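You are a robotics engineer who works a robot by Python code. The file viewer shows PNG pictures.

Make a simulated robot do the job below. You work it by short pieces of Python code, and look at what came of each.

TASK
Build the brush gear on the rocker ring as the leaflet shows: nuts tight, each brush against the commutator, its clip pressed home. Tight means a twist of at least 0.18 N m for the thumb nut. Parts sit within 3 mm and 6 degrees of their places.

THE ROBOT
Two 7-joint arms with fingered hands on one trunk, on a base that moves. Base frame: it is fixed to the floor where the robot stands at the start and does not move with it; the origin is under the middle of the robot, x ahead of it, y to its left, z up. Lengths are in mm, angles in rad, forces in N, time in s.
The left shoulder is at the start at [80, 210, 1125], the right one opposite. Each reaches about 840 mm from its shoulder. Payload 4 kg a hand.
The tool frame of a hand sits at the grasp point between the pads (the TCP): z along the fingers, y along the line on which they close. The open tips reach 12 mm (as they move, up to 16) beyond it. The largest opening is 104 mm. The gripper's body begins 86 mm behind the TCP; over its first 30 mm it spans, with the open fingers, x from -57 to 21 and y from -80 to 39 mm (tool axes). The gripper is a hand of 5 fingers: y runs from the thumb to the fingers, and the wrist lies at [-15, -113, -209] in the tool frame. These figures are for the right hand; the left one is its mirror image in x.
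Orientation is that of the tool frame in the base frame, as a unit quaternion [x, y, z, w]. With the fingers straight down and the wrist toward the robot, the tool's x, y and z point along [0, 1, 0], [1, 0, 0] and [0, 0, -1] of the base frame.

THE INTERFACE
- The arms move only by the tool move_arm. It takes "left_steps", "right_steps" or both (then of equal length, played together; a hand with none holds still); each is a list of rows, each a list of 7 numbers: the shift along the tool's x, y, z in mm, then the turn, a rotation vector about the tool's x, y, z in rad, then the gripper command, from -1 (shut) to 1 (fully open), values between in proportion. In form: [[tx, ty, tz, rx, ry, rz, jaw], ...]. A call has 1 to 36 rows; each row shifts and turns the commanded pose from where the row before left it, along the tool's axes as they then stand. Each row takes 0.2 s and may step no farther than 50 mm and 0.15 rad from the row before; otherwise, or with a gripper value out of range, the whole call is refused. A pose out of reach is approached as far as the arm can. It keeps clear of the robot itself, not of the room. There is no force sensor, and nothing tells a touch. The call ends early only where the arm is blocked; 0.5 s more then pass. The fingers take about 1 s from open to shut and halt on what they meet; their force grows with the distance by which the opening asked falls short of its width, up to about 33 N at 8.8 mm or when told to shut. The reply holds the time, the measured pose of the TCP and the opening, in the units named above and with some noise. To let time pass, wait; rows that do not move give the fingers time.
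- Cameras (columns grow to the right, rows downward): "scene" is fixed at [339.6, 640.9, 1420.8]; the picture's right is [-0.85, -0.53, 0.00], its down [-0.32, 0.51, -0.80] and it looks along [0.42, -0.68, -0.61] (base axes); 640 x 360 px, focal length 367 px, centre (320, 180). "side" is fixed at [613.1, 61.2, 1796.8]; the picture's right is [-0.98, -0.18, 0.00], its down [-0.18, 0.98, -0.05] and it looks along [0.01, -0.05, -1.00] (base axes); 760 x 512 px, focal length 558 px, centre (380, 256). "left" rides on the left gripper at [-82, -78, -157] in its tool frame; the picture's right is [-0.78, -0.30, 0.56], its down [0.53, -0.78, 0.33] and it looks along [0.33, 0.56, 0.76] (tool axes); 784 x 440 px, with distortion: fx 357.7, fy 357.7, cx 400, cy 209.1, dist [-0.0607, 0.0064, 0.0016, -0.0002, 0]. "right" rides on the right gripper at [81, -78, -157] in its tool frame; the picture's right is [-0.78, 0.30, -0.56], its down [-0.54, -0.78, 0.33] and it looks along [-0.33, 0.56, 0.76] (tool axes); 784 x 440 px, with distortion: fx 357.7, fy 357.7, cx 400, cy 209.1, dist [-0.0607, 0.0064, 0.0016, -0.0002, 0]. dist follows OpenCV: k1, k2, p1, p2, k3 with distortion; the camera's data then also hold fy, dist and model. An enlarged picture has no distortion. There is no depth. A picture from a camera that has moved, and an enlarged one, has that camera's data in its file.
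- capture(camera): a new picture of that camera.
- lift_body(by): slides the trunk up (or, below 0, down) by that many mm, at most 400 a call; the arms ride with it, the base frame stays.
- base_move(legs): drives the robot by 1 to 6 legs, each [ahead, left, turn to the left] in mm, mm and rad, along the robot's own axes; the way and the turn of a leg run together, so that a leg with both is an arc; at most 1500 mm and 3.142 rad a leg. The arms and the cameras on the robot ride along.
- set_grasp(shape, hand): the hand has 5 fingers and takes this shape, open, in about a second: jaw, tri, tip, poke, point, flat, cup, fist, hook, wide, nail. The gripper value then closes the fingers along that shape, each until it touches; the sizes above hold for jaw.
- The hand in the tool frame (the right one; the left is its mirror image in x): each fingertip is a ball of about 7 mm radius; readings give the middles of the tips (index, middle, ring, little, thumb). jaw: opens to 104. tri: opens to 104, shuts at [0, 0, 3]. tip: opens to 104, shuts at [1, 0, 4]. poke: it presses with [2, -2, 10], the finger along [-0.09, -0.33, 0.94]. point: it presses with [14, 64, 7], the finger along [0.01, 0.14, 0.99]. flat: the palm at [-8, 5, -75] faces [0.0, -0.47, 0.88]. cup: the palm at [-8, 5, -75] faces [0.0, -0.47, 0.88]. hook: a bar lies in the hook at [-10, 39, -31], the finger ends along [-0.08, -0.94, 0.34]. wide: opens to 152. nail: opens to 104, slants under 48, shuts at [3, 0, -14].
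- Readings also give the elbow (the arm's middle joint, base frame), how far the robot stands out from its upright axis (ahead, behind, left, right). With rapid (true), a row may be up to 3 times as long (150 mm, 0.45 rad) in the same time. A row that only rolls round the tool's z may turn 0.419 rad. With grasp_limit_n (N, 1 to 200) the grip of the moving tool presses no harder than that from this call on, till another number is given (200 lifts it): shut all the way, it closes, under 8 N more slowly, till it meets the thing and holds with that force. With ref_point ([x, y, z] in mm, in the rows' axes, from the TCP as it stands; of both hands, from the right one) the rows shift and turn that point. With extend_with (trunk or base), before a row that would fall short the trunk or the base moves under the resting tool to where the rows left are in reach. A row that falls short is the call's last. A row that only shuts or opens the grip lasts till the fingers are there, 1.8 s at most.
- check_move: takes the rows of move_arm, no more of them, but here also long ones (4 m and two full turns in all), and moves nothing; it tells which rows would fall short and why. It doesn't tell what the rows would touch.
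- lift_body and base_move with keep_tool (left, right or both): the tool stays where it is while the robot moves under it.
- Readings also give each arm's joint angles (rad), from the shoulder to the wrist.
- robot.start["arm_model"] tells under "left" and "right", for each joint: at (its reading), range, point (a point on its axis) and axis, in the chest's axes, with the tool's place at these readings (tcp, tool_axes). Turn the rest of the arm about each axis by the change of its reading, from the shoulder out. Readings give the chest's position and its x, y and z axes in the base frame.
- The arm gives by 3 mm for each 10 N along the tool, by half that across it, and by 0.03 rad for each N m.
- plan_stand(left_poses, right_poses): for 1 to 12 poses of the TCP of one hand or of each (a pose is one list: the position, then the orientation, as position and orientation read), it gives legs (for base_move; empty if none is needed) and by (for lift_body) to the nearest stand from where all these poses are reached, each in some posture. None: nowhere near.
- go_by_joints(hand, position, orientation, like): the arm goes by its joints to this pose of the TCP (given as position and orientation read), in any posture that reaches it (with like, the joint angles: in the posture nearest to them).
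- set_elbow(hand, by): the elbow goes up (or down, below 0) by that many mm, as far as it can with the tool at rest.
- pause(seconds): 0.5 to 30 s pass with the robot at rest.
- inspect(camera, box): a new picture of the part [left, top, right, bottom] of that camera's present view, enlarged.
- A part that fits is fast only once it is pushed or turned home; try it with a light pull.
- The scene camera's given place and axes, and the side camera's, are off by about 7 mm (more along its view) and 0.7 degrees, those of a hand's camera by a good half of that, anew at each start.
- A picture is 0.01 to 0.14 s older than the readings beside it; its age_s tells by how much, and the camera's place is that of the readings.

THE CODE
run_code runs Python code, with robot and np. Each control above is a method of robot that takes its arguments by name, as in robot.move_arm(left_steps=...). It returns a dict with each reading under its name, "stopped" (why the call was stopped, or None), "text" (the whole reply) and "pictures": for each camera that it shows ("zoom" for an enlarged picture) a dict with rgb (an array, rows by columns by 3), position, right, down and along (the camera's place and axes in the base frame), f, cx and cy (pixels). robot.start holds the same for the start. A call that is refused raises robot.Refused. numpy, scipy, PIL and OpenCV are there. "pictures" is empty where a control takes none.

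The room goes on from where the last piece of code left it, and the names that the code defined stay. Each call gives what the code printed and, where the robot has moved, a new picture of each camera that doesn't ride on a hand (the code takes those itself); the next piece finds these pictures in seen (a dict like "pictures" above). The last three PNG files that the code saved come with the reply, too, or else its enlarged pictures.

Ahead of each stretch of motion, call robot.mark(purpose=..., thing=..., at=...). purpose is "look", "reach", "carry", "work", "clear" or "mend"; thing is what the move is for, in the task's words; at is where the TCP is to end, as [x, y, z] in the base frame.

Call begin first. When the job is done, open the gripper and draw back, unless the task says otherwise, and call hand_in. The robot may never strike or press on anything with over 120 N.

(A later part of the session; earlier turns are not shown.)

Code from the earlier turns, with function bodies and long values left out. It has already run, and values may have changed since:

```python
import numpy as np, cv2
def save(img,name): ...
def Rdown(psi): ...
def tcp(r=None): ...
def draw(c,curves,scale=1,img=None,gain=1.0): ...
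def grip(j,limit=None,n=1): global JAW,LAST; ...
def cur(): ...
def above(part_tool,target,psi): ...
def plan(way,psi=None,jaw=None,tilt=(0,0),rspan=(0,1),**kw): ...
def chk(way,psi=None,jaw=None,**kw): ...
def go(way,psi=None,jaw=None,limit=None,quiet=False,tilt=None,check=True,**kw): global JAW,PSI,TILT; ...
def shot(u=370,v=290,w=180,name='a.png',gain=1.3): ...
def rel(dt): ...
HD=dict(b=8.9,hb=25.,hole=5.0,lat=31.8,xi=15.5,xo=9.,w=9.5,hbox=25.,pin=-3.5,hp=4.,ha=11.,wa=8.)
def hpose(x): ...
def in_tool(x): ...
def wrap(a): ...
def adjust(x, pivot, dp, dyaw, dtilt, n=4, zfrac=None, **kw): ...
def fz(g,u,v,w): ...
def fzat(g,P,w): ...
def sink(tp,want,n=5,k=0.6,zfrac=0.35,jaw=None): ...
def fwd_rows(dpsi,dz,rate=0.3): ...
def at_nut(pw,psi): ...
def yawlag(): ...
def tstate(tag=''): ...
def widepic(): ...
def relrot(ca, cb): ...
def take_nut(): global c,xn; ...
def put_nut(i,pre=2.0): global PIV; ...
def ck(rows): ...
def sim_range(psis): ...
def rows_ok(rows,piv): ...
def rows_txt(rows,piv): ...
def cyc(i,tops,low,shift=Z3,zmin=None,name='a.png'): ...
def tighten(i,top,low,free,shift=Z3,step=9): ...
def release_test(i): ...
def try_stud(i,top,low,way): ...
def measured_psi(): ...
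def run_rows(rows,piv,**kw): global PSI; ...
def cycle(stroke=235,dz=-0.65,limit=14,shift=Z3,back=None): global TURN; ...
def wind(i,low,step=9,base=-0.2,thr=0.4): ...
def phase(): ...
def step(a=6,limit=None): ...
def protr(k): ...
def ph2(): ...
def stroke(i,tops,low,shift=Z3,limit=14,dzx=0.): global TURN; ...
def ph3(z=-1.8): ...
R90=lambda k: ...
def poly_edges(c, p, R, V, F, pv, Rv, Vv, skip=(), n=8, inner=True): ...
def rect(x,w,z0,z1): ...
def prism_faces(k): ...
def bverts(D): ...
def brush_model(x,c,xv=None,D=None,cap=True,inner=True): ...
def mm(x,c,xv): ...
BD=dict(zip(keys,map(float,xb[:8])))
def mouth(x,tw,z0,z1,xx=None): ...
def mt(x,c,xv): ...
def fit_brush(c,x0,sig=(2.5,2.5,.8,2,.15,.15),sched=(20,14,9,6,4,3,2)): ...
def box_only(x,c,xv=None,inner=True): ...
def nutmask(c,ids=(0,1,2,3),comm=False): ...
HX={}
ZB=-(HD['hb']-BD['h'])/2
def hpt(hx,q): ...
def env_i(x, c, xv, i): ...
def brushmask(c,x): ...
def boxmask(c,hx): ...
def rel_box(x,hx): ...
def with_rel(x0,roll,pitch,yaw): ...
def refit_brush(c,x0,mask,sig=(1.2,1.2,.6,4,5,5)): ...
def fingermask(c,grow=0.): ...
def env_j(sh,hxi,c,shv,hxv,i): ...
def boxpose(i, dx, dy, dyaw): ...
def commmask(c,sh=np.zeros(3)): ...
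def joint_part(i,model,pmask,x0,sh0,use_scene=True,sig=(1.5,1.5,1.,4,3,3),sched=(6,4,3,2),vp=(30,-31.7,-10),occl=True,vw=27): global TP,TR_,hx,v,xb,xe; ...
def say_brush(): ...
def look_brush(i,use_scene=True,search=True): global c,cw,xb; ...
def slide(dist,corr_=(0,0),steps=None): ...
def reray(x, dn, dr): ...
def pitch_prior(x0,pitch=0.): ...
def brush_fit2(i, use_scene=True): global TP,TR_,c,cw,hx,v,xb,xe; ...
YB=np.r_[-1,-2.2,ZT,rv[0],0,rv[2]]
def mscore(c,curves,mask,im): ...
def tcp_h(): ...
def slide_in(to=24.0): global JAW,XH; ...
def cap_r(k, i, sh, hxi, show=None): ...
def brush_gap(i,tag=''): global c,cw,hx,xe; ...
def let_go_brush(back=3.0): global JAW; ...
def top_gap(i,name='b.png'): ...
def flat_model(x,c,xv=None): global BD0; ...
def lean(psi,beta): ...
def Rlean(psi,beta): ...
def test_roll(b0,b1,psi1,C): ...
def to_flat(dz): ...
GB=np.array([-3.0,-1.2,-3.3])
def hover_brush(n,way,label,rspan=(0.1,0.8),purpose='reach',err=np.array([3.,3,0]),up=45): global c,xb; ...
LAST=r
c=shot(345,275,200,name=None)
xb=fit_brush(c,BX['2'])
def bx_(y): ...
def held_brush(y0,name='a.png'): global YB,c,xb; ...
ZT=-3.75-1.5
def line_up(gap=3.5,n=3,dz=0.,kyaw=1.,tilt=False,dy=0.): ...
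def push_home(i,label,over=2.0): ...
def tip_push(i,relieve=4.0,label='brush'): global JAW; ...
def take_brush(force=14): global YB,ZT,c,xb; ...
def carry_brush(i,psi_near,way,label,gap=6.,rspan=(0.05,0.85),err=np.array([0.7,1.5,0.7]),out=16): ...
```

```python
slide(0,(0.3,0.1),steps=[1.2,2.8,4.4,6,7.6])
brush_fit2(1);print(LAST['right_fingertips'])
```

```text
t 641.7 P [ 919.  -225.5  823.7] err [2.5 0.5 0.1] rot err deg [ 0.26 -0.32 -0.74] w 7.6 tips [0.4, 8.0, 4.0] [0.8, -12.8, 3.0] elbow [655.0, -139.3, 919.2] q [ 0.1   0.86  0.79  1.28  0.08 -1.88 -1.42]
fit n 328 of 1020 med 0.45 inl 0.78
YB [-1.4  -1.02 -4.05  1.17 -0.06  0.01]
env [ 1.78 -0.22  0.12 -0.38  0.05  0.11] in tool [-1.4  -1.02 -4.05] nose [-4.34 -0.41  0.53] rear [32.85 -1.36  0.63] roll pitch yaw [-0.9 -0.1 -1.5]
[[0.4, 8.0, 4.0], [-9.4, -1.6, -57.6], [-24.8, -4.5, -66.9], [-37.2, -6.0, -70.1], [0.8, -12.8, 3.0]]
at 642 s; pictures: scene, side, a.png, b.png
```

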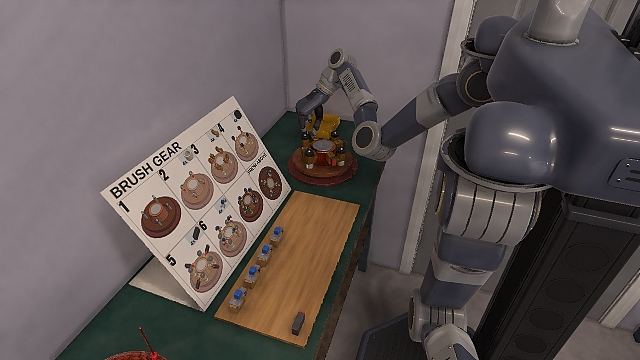

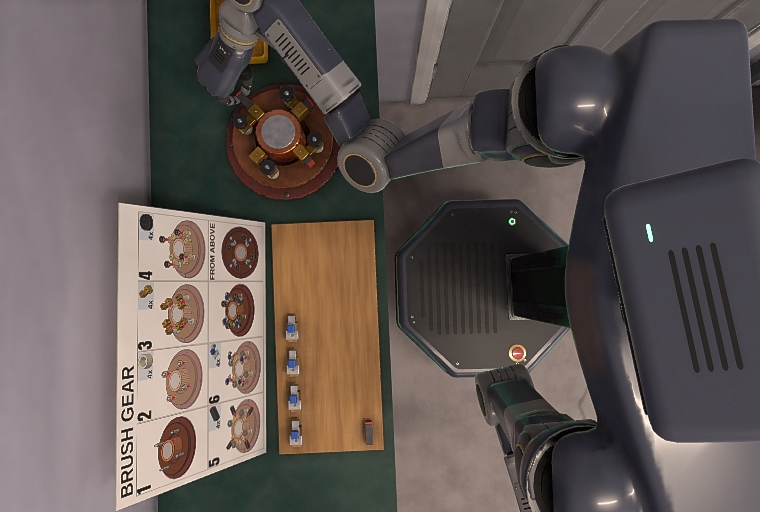

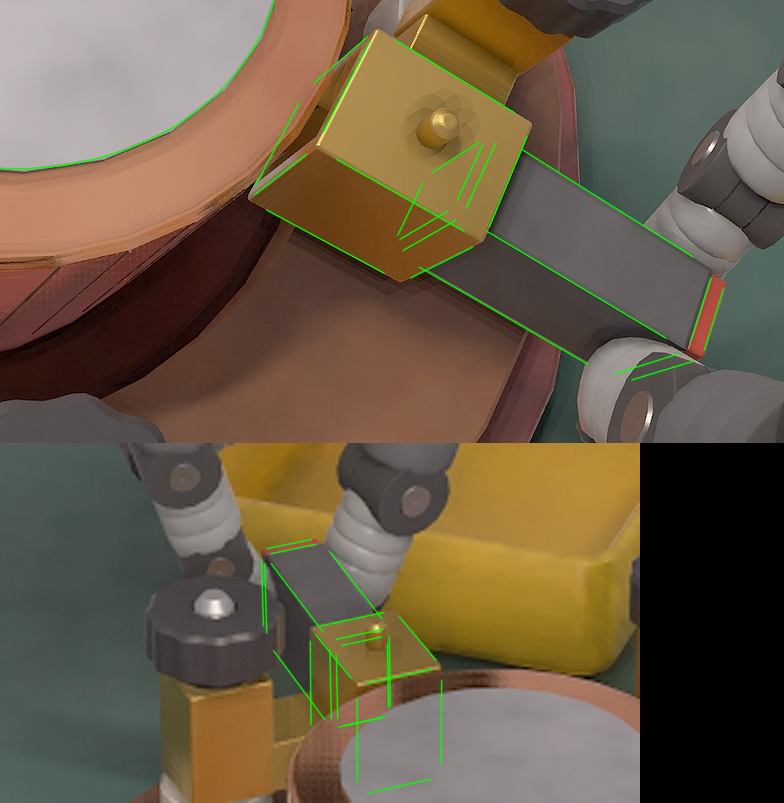

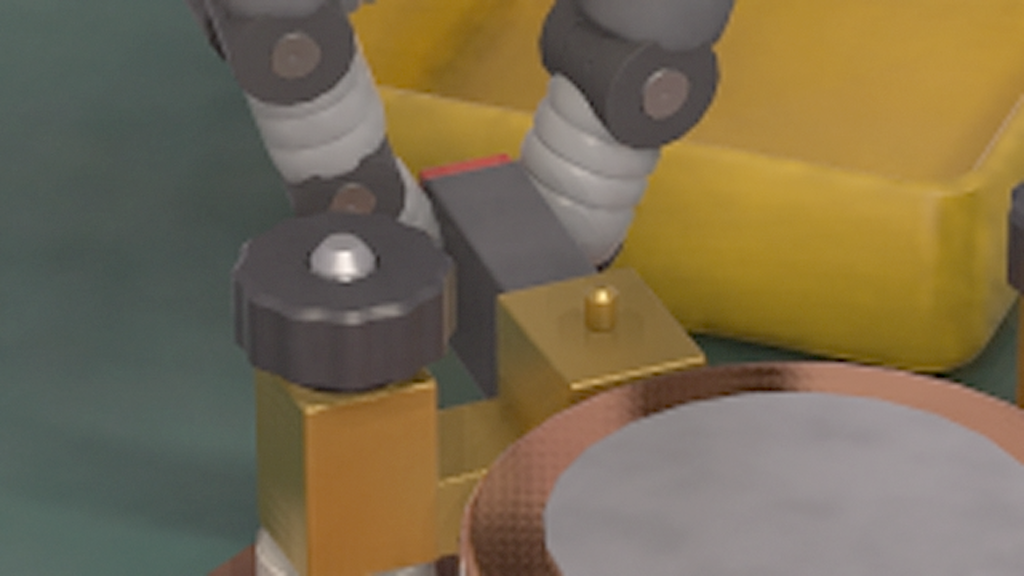

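```python
push_home(1,'third brush',over=2.5)
```

```text
to go 24.12241788178902
t 643.3 P [ 902.2 -215.   822.8] err [ 4.9 -3.8 -0.5] rot err deg [ 0.4  -0.25 -1.25] w 7.4 tips [0.9, 10.6, 3.7] [0.2, -11.8, 2.6] elbow [643.6, -127.1, 913.1] q [ 0.03  0.82  0.83  1.39  0.08 -1.91 -1.4 ]
fit n 294 of 780 med 0.42 inl 0.85
 env [ 0.71 -0.58  0.05 -0.42  0.07  0.15] cap from/to radius, joint in box [78.24 81.03 21.5 ] gap 2.88 tcp_h [ 19.5 -30.8  -6.6] [0.9, 10.6, 3.7] [0.2, -11.8, 2.6]
at 643 s; pictures: scene, side, a.png, b.png
```

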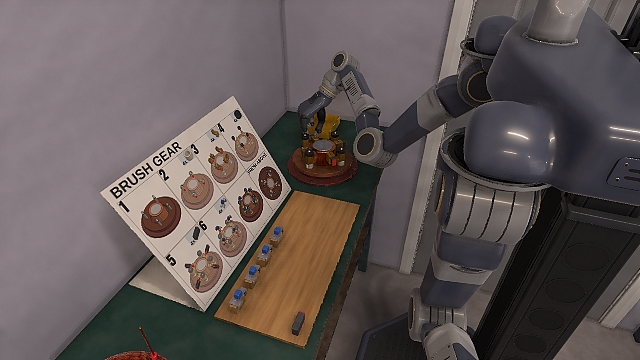

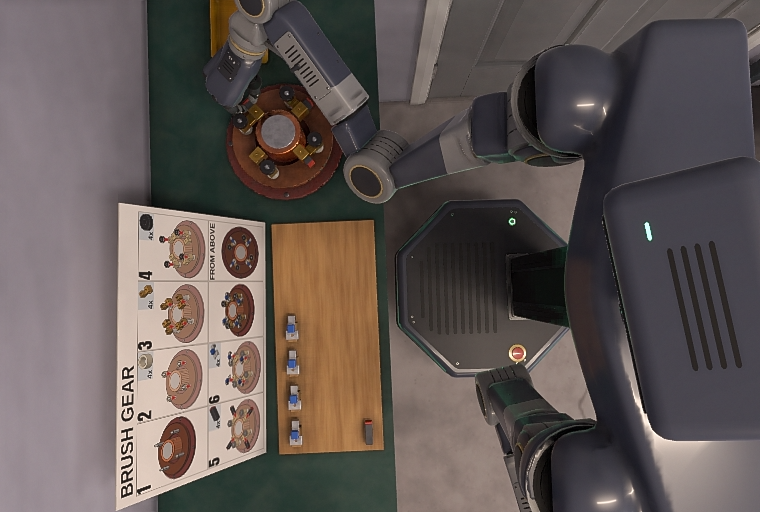

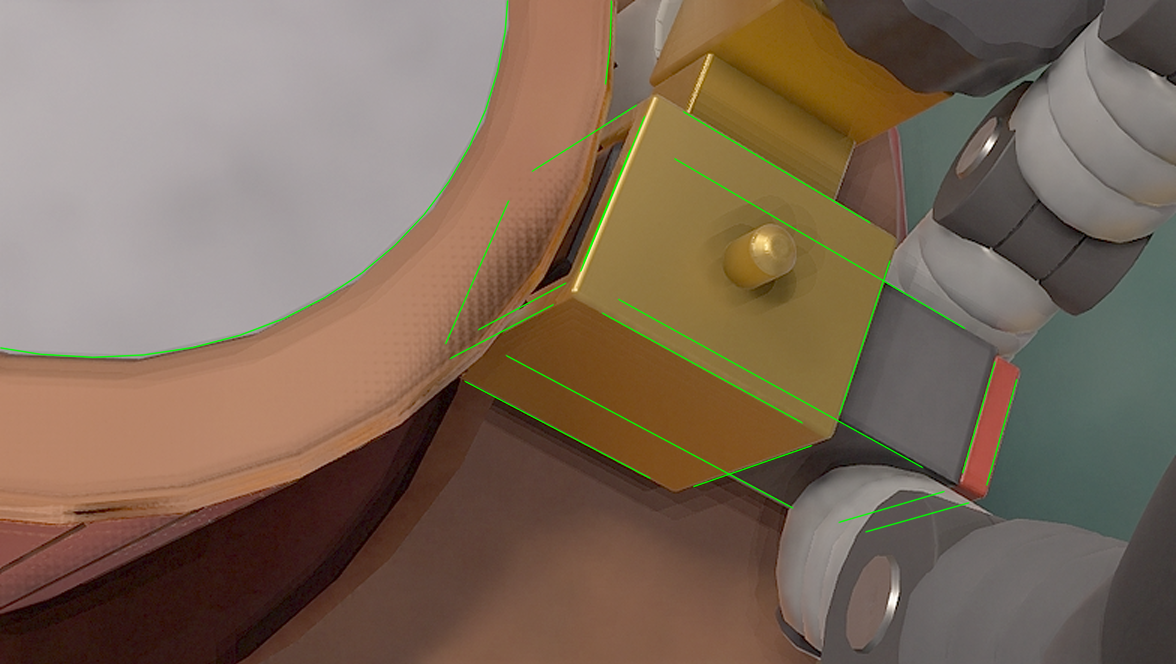

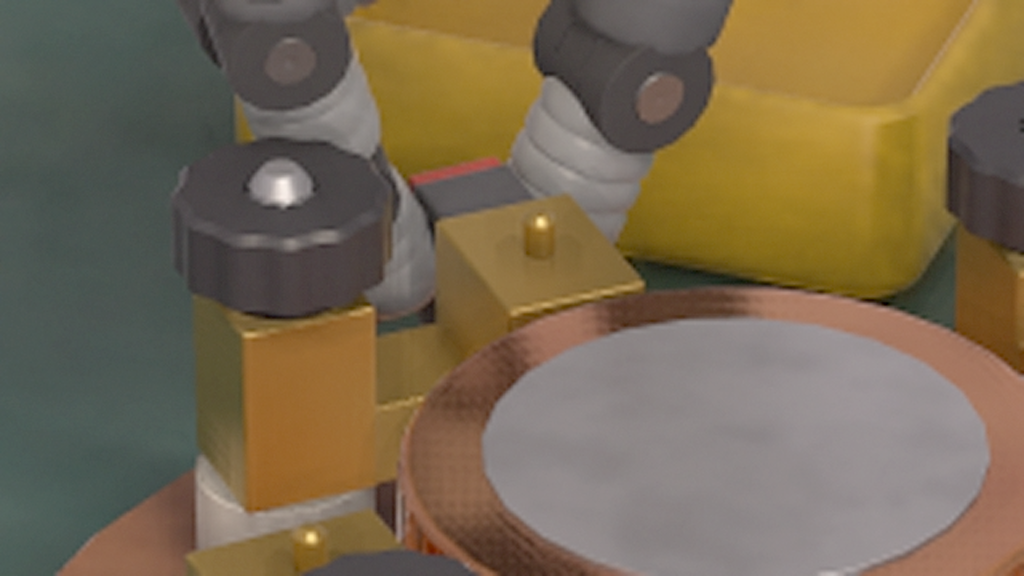

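```python
tip_push(1,relieve=4.3,label='third brush')
```

```text
t 647.4 P [ 909.5 -220.   825.7] err [ 2.2 -1.4  2.4] rot err deg [ 0.37 -0.36 -0.74] w 0.4 tips [1.8, 4.1, 4.1] [-1.3, -4.9, 2.8] elbow [649.7, -134.3, 915.2] q [ 0.06  0.84  0.82  1.34  0.08 -1.9  -1.42]
fit n 293 of 780 med 0.44 inl 0.85
 env [ 0.39 -0.51  0.88 -0.42  0.21  0.16] cap from/to radius, joint in box [76.44 79.28 19.7 ] gap 1.08 tcp_h [ 29.2 -30.8  -5.7] [1.8, 4.1, 4.1] [-1.3, -4.9, 2.8]
at 647 s; pictures: scene, side, a.png, b.png
```

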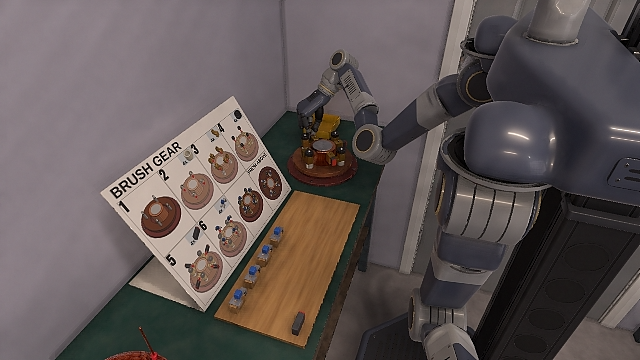

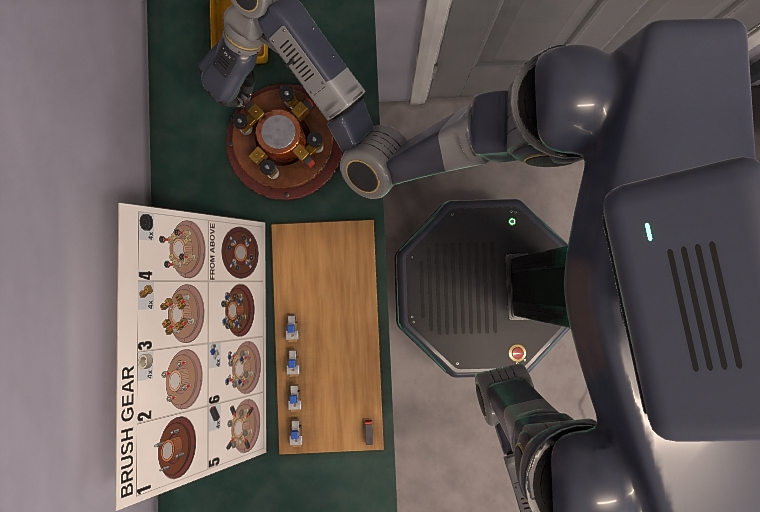

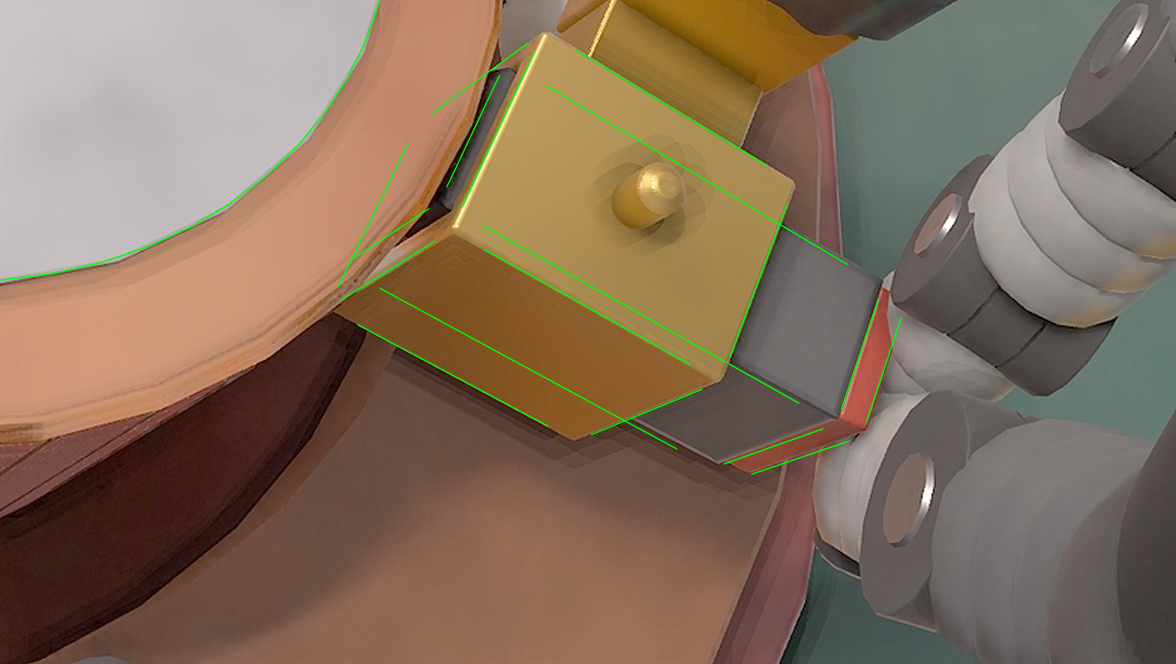

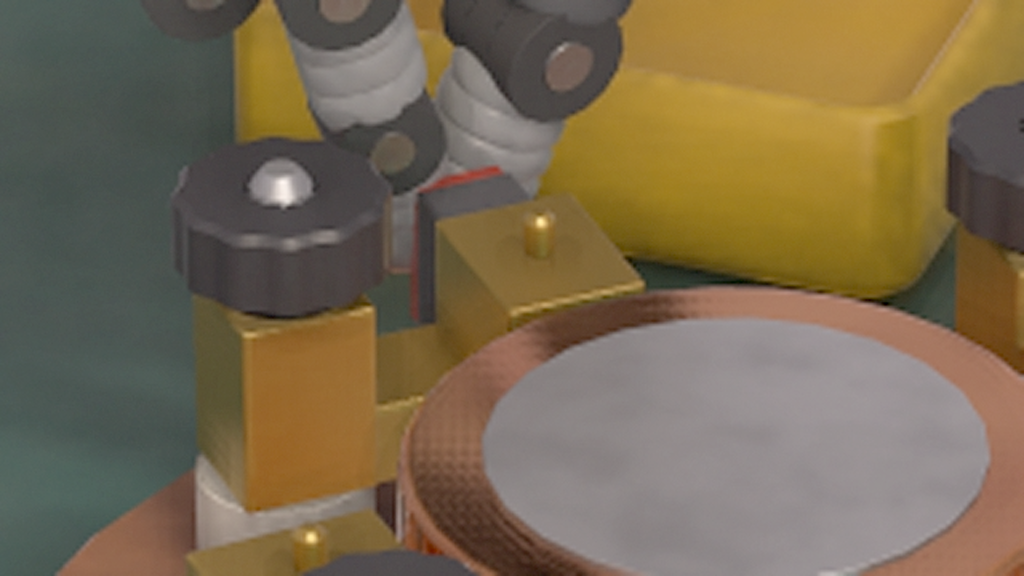

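```python
o=hpose(hx)[1][:,0]
hover_brush('4',[cur()+o*10+[0,0,2],cur()+o*14+[0,0,60],(770,-50,893)],'last brush',rspan=(0.15,0.8),err=np.array([5.,3.5,0]))
top_gap(1)
take_brush()
```

```text
t 653.3 P [593.  307.7 810.3] err [9.6 3.8 3.2] rot err deg [ 0.07  0.09 -0.66] w 30.7 tips [0.2, 22.6, 4.2] [-0.5, -23.1, 2.1] elbow [477.7, -0.4, 885.0] q [-1.17  0.71 -0.16  1.27 -0.52 -1.74  1.14]
fit n 106 of 113 med 0.23 inl 0.92
brush [587.98 305.82 785.26 -77.09   0.01  -0.02] in tool [-2.19 -3.86 23.44] yaw-psi -0.09
top camera: cap radius [76.29 83.13 19.15]
t 654.6 P [587.3 305.8 782.1] err [6.7 1.7 2. ] rot err deg [-0.09  0.07 -0.66] w 30.7 tips [0.2, 22.6, 4.2] [-0.5, -23.1, 2.1] elbow [476.5, -12.1, 880.0] q [-1.18  0.67 -0.16  1.23 -0.52 -1.69  1.19]
fit n 109 of 113 med 0.24 inl 0.95
brush [588.67 305.5  785.72 -77.22  -0.    -0.02] in tool [-3.05  0.2  -3.02] yaw-psi -0.22
grip w 7.7 [[1.3, 7.9, 3.4], [-9.6, -3.0, -55.1], [-0.5, -12.8, 1.8]] None
fit n 77 of 113 med 0.38 inl 0.78
held [-2.31 -1.9  -4.43  0.89 -0.14 -3.47]
at 657 s; pictures: scene, side, b.png, a.png
```

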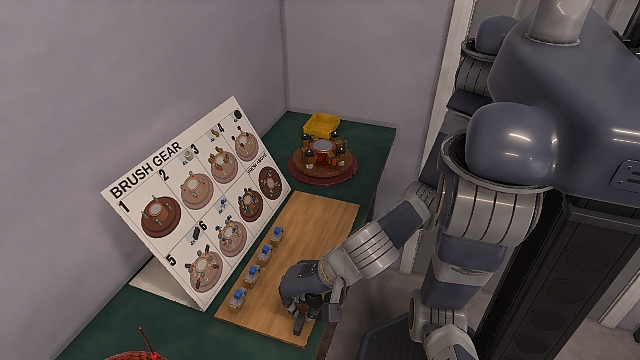

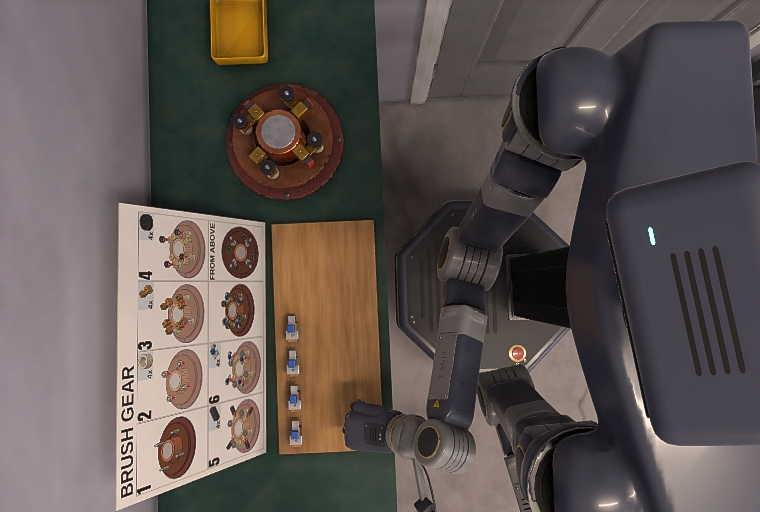

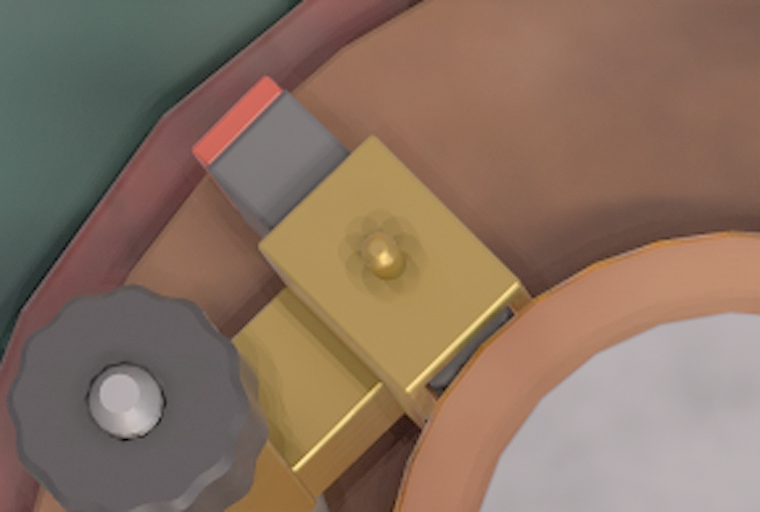

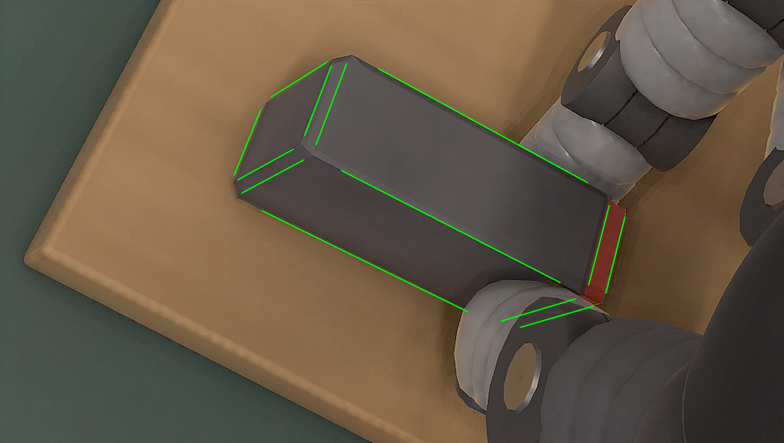

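```python
HS=np.array([[1,10,4,8],[0,-12,3,9],[3,18,-14,9],[0,-22,-15,10],[6,32,-38,10],[0,-40,-42,13],[-10,30,-30,10],[-9,5,-27,9],[-27,33,-40,10],[-25,8,-38,9],[-44,30,-50,10],[-37,8,-48,9],[-48,25,-85,12],[-28,30,-80,13],[6,30,-78,13],[-45,-20,-100,14],[-43,-66,-116,15],[10,-66,-116,15],[-15,-113,-209,52],[81,-78,-157,26]],float)
LA=np.array([844,-17,765.]);LU=np.array([760-844,401+17,0.]);LW=np.linalg.norm(LU);LU/=LW;LN=np.array([LU[1],-LU[0],0]);LV=(LN*0.593+[0,0,1]);LH=np.linalg.norm(LV)*(1023-765);LV/=np.linalg.norm(LV)
def leaf_clear(P,R):
    q=P+HS[:,:3]@R.T-LA;a=np.clip(q@LU,0,LW);b=np.clip(q@LV,0,LH);d=np.linalg.norm(q-np.outer(a,LU)-np.outer(b,LV),axis=1)-HS[:,3]
    wall=1039-(P+HS[:,:3]@R.T)@[0.977,0.215,0]-HS[:,3];return round(d.min(),1),int(d.argmin()),round(wall.min(),1)
psi=143+wrap(HX[0][3]+90-4-143)
f=lambda g,dz=0:above([-2.3,-1.8,-4.4],hpt(HX[0],[HD['xo']-1+g+BD['L'],-HD['lat'],ZB+dz]),psi)
for g,dz in((22,4),(12,55),(10,4),(6,0)): print(g,dz,f(g,dz).round(),leaf_clear(f(g,dz),Rdown(psi)))
way=[cur()+[0,-5,75],(760,-70,890),f(11,55),f(9.5,4)]
print(min((leaf_clear(P,R) for P,R,_ in plan(way,psi,rspan=(0.05,0.8),step=36)[0])),chk(way,psi,rspan=(0.05,0.8),step=36))
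u=fz('side',225,215,90);save(draw(u,[[LA,LA+LV*LH],[LA,LA+LU*LW]],gain=1.3),'a.png')
```

```text
22 4 [900. -69. 827.] (np.float64(3.0), 10, np.float64(37.0))
12 55 [895. -78. 878.] (np.float64(33.2), 10, np.float64(44.1))
10 4 [894. -80. 827.] (np.float64(14.2), 10, np.float64(45.5))
6 0 [892. -83. 823.] (np.float64(16.8), 10, np.float64(48.3))
(np.float64(14.7), 10, np.float64(45.8)) True
at 657 s; pictures: scene, side, a.png
```

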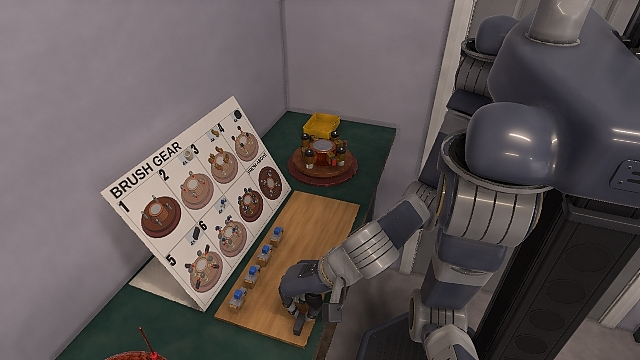

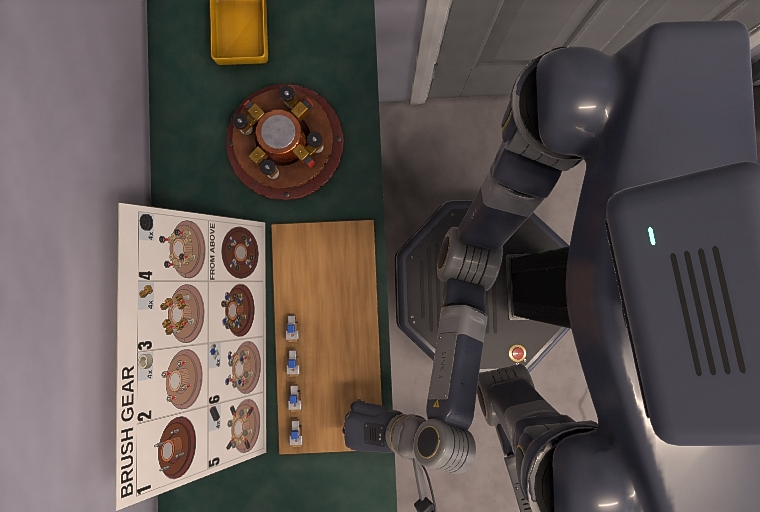

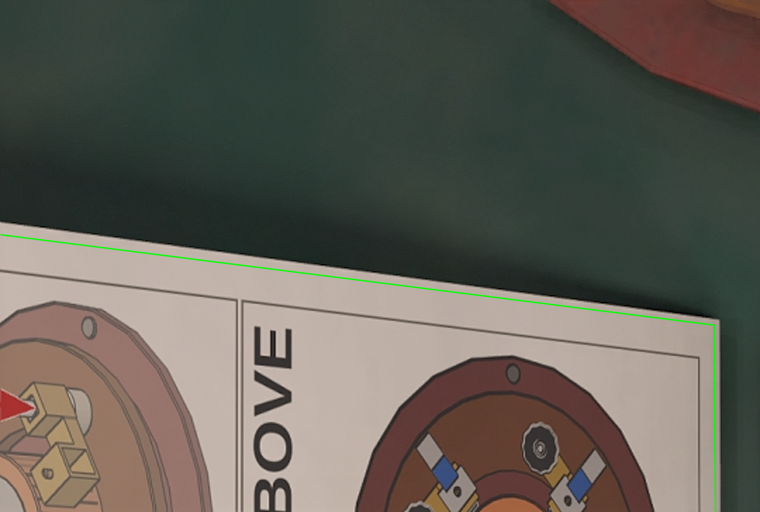

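```python
YB[5]=-4.;YB[1]=-1.8;ER=np.array([1.5,1.0,0.7])
robot.mark(purpose='carry',thing='last brush into its box',at=f(-27).round(1).tolist())
go([cur()+[0,0,14]],minn=3,quiet=True);assert LAST['right_fingertips'][0][1]-LAST['right_fingertips'][4][1]>17,'dropped'
go([cur()+[0,-5,60],(760,-70,890),f(10,58)-ER,f(8.5,22)-ER],psi,rspan=(0.05,0.8),step=36)
print(LAST['right_fingertips'],leaf_clear(*tcp()))
save(draw(fzat('scene',[895,-55,870],90),[],gain=1.5,scale=1.5),'b.png');save(draw(fzat('side',[895,-45,880],110),[],gain=1.5),'a.png')
```

```text
t 663.9 P [894.5 -82.3 843.5] err [ 2.9 -0.5 -0.5] rot err deg [-0.05 -0.15 -0.59] w 7.7 tips [1.3, 7.9, 3.4] [1.3, -13.1, 2.1] elbow [715.7, -260.7, 1039.0] q [ 0.43  1.31 -1.16  0.64  1.66 -1.91 -2.03]
[[1.3, 7.9, 3.4], [-9.6, -1.4, -59.6], [-24.7, -4.1, -64.4], [-37.6, -4.5, -71.4], [1.3, -13.1, 2.1]] (np.float64(21.8), 10, np.float64(46.8))
at 664 s; pictures: scene, side, b.png, a.png
```

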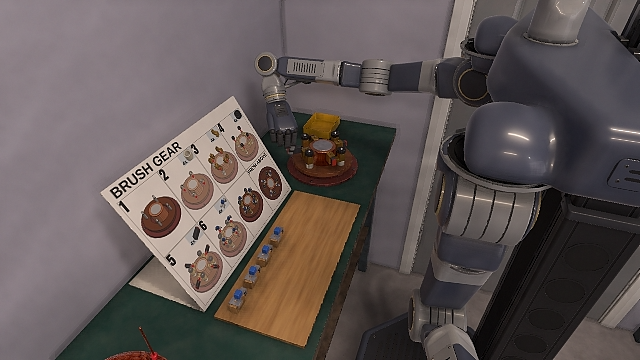

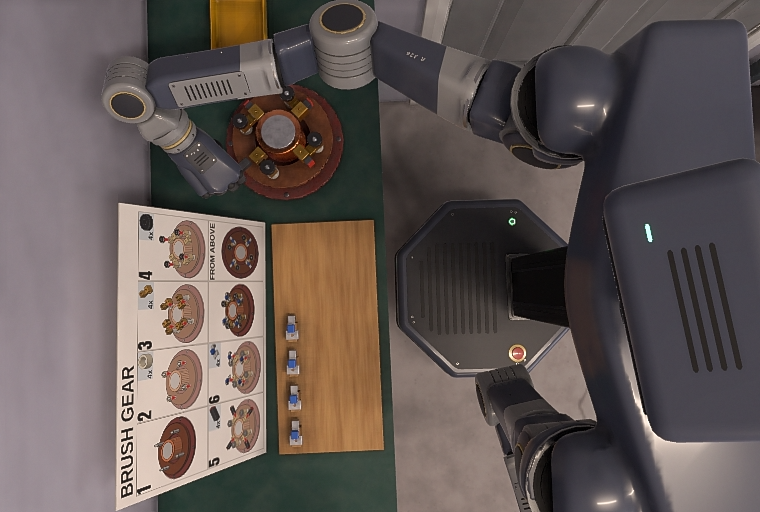

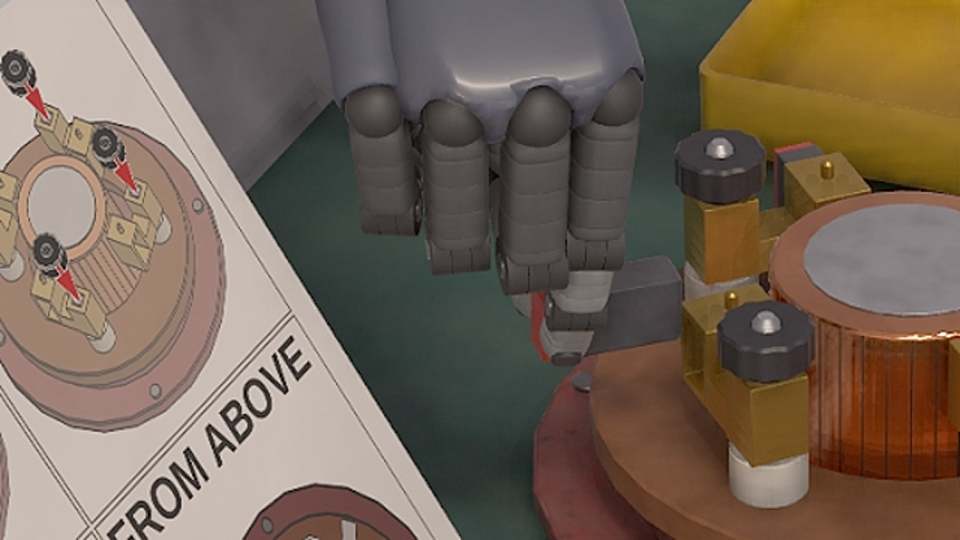

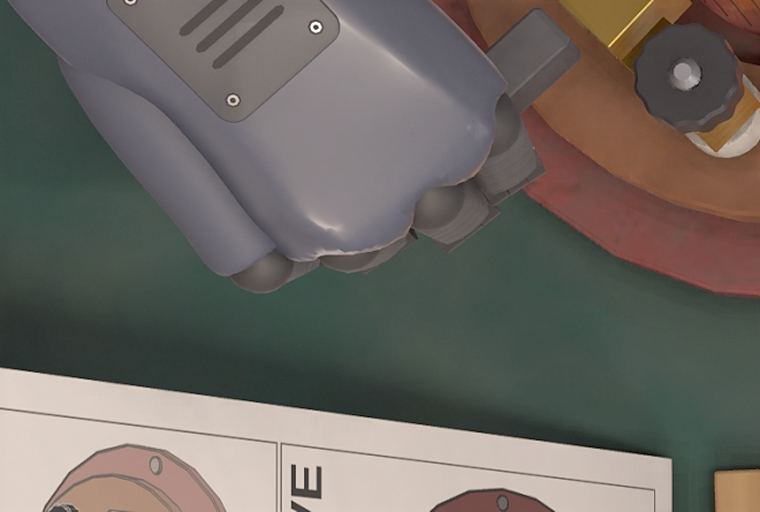

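```python
ER=np.array([2.3,0.,0.3])
go([f(8,5)-ER,f(5.5)-ER],minn=4,limit=9)
brush_fit2(0);print(LAST['right_fingertips'])
```

```text
t 665.2 P [893.2 -82.  823.7] err [4.  1.3 1.3] rot err deg [-0.05 -0.15 -0.59] w 8.2 tips [1.3, 7.9, 3.4] [1.5, -14.2, 2.2] elbow [713.2, -261.7, 1028.3] q [ 0.43  1.27 -1.17  0.63  1.64 -1.88 -2.06]
fit n 337 of 1032 med 0.47 inl 0.78
YB [-2.14 -1.12 -3.93  5.14 -0.17 -1.35]
env [ 0.    1.27  0.43 -0.15 -0.15  0.03] in tool [-2.14 -1.12 -3.93] nose [ 2.75  1.04 -0.74] rear [39.89 -1.1  -0.6 ] roll pitch yaw [-5.4 -0.1 -3.3]
[[1.3, 7.9, 3.4], [-9.6, -1.4, -59.6], [-24.7, -4.1, -64.4], [-37.6, -4.5, -71.4], [1.5, -14.2, 2.2]]
at 665 s; pictures: scene, side, a.png, b.png
```

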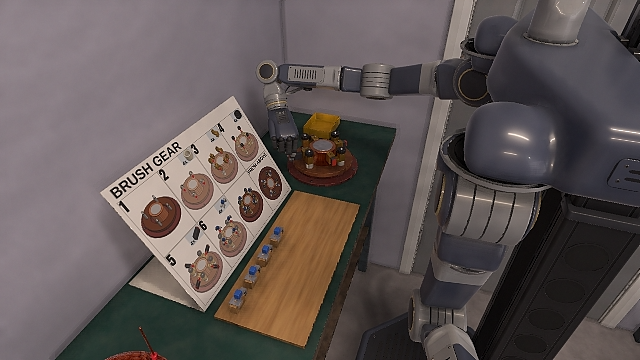

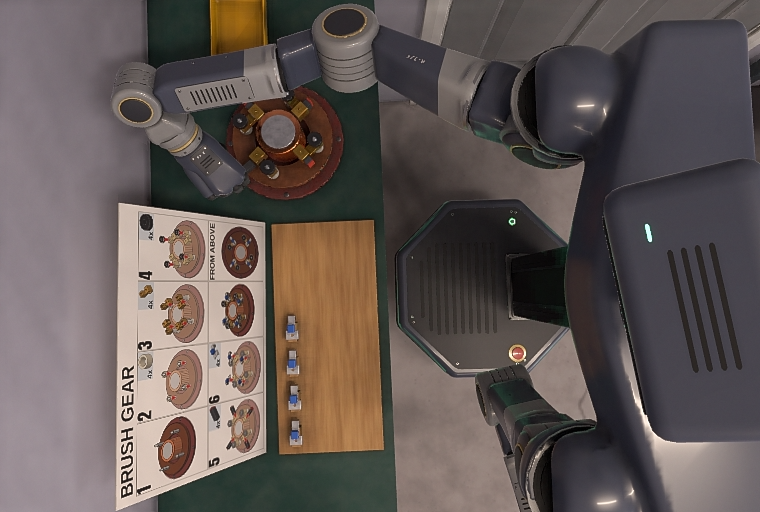

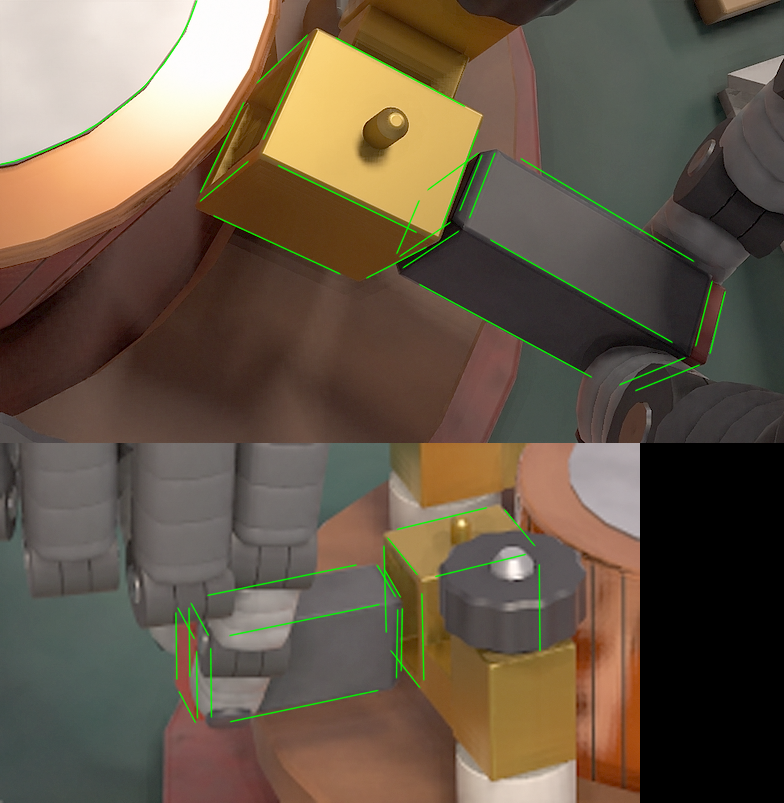

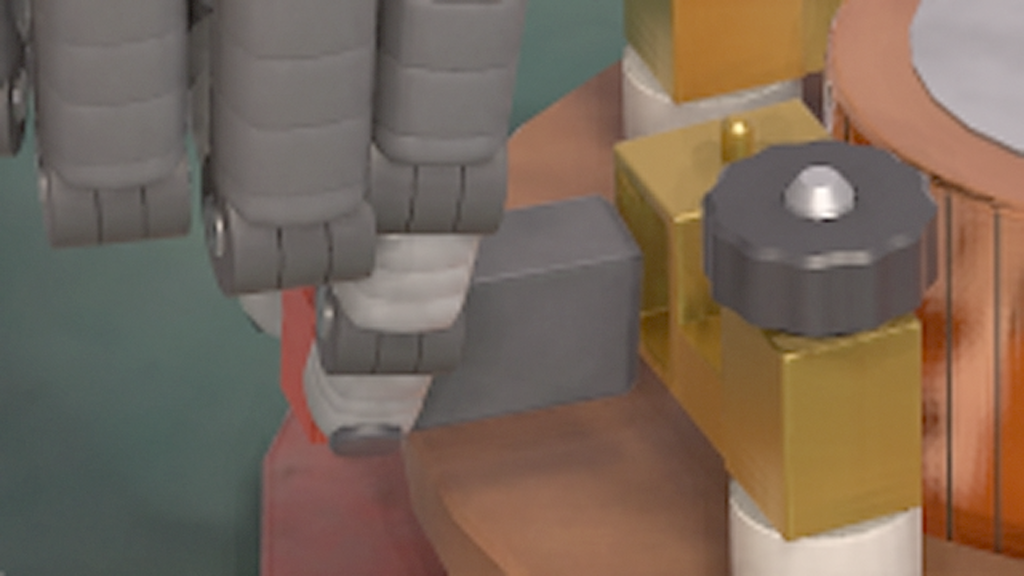

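```python
fr,bk,ang=rel_box(xb,hx);p,R=hpose(xb);nose=p+R@[-BD['L'],0,-BD['h']/2];Rh=hpose(hx)[1]
adjust(xb,nose,Rh@(np.array([3.5,0,-0.3])-fr),-ang[2]*0.6,(Rh@[4.0,0,0])[:2],n=3)
brush_fit2(0);print(LAST['right_fingertips'])
```

```text
t 666.0 P [893.9 -82.2 823.5] err [4.1 0.6 0.6] rot err deg [ 0.52 -0.12 -0.9 ] w 8.7 tips [1.3, 7.9, 3.4] [1.5, -14.2, 2.2] elbow [716.2, -242.3, 1034.5] q [ 0.38  1.29 -1.15  0.48  1.66 -1.94 -2.15]
fit n 375 of 1064 med 0.48 inl 0.76
YB [-2.21 -1.25 -4.25  5.04 -0.17 -1.34]
env [ 2.04  0.65 -1.05 -0.1  -0.16  0.15] in tool [-2.21 -1.25 -4.25] nose [ 3.28 -0.19  0.13] rear [40.46 -1.32  0.43] roll pitch yaw [-1.1 -0.5 -1.7]
[[1.3, 7.9, 3.4], [-9.6, -1.4, -59.6], [-24.7, -4.1, -64.4], [-37.6, -4.5, -71.4], [1.5, -14.2, 2.2]]
at 666 s; pictures: scene, side, a.png, b.png
```

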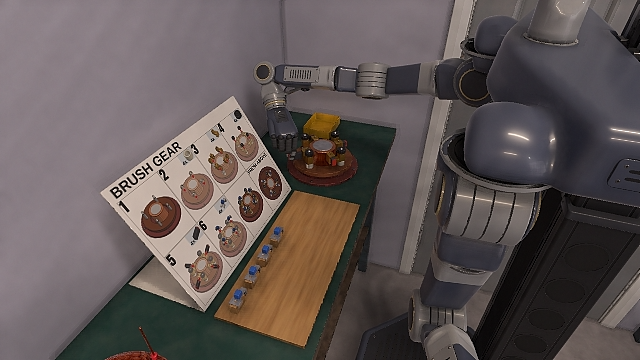

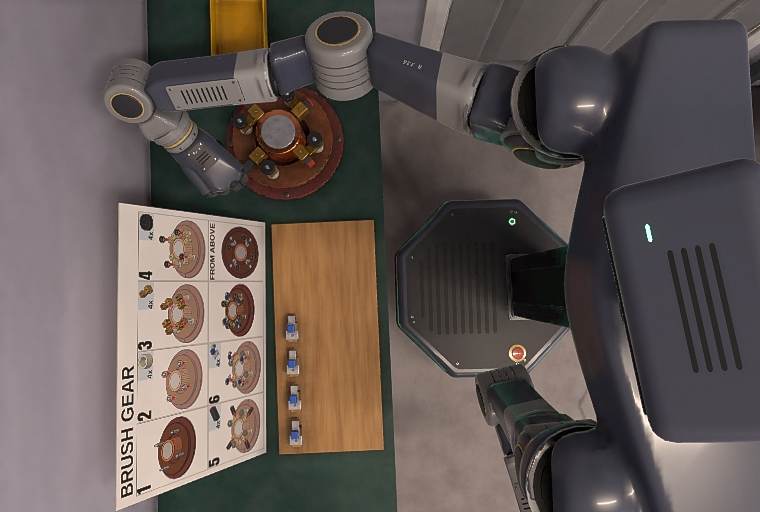

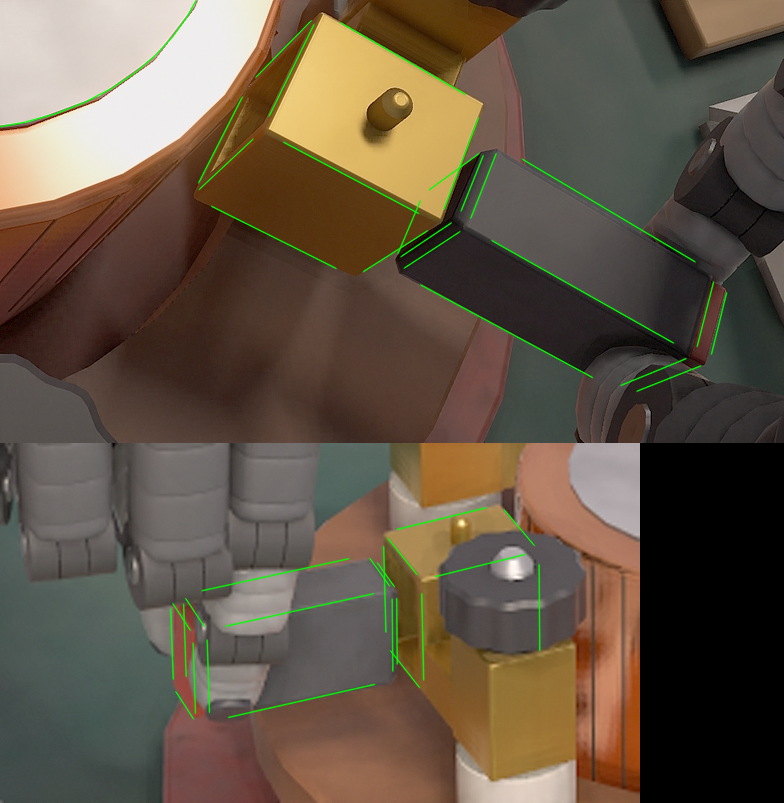

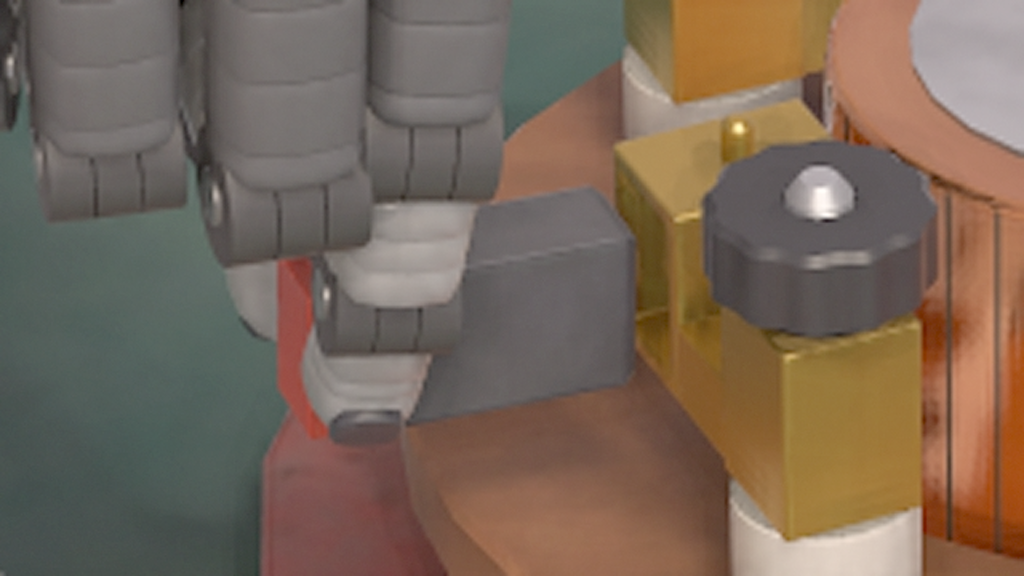

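```python
slide(0,(0.1,0.25),steps=[1.2,2.8,4.4,6,7.6])
brush_fit2(0);print(LAST['right_fingertips'])
```

```text
t 667.5 P [887.8 -90.1 823.8] err [ 2.2 -0.9  0.6] rot err deg [ 0.47 -0.02 -0.9 ] w 7.9 tips [1.3, 7.9, 3.4] [0.0, -14.3, 2.1] elbow [713.0, -255.0, 1031.8] q [ 0.41  1.28 -1.15  0.53  1.66 -1.94 -2.14]
fit n 366 of 1048 med 0.47 inl 0.77
YB [-2.08 -0.92 -4.13  5.85 -0.07 -0.86]
env [-0.69  1.64 -0.31 -0.31  0.02 -0.29] in tool [-2.08 -0.92 -4.13] nose [-4.92  0.24  0.11] rear [32.26 -0.93  0.33] roll pitch yaw [-1.8 -0.3 -1.8]
[[1.3, 7.9, 3.4], [-9.6, -1.4, -59.6], [-24.7, -4.1, -64.4], [-37.6, -4.5, -71.4], [0.0, -14.3, 2.1]]
at 667 s; pictures: scene, side, a.png, b.png
```

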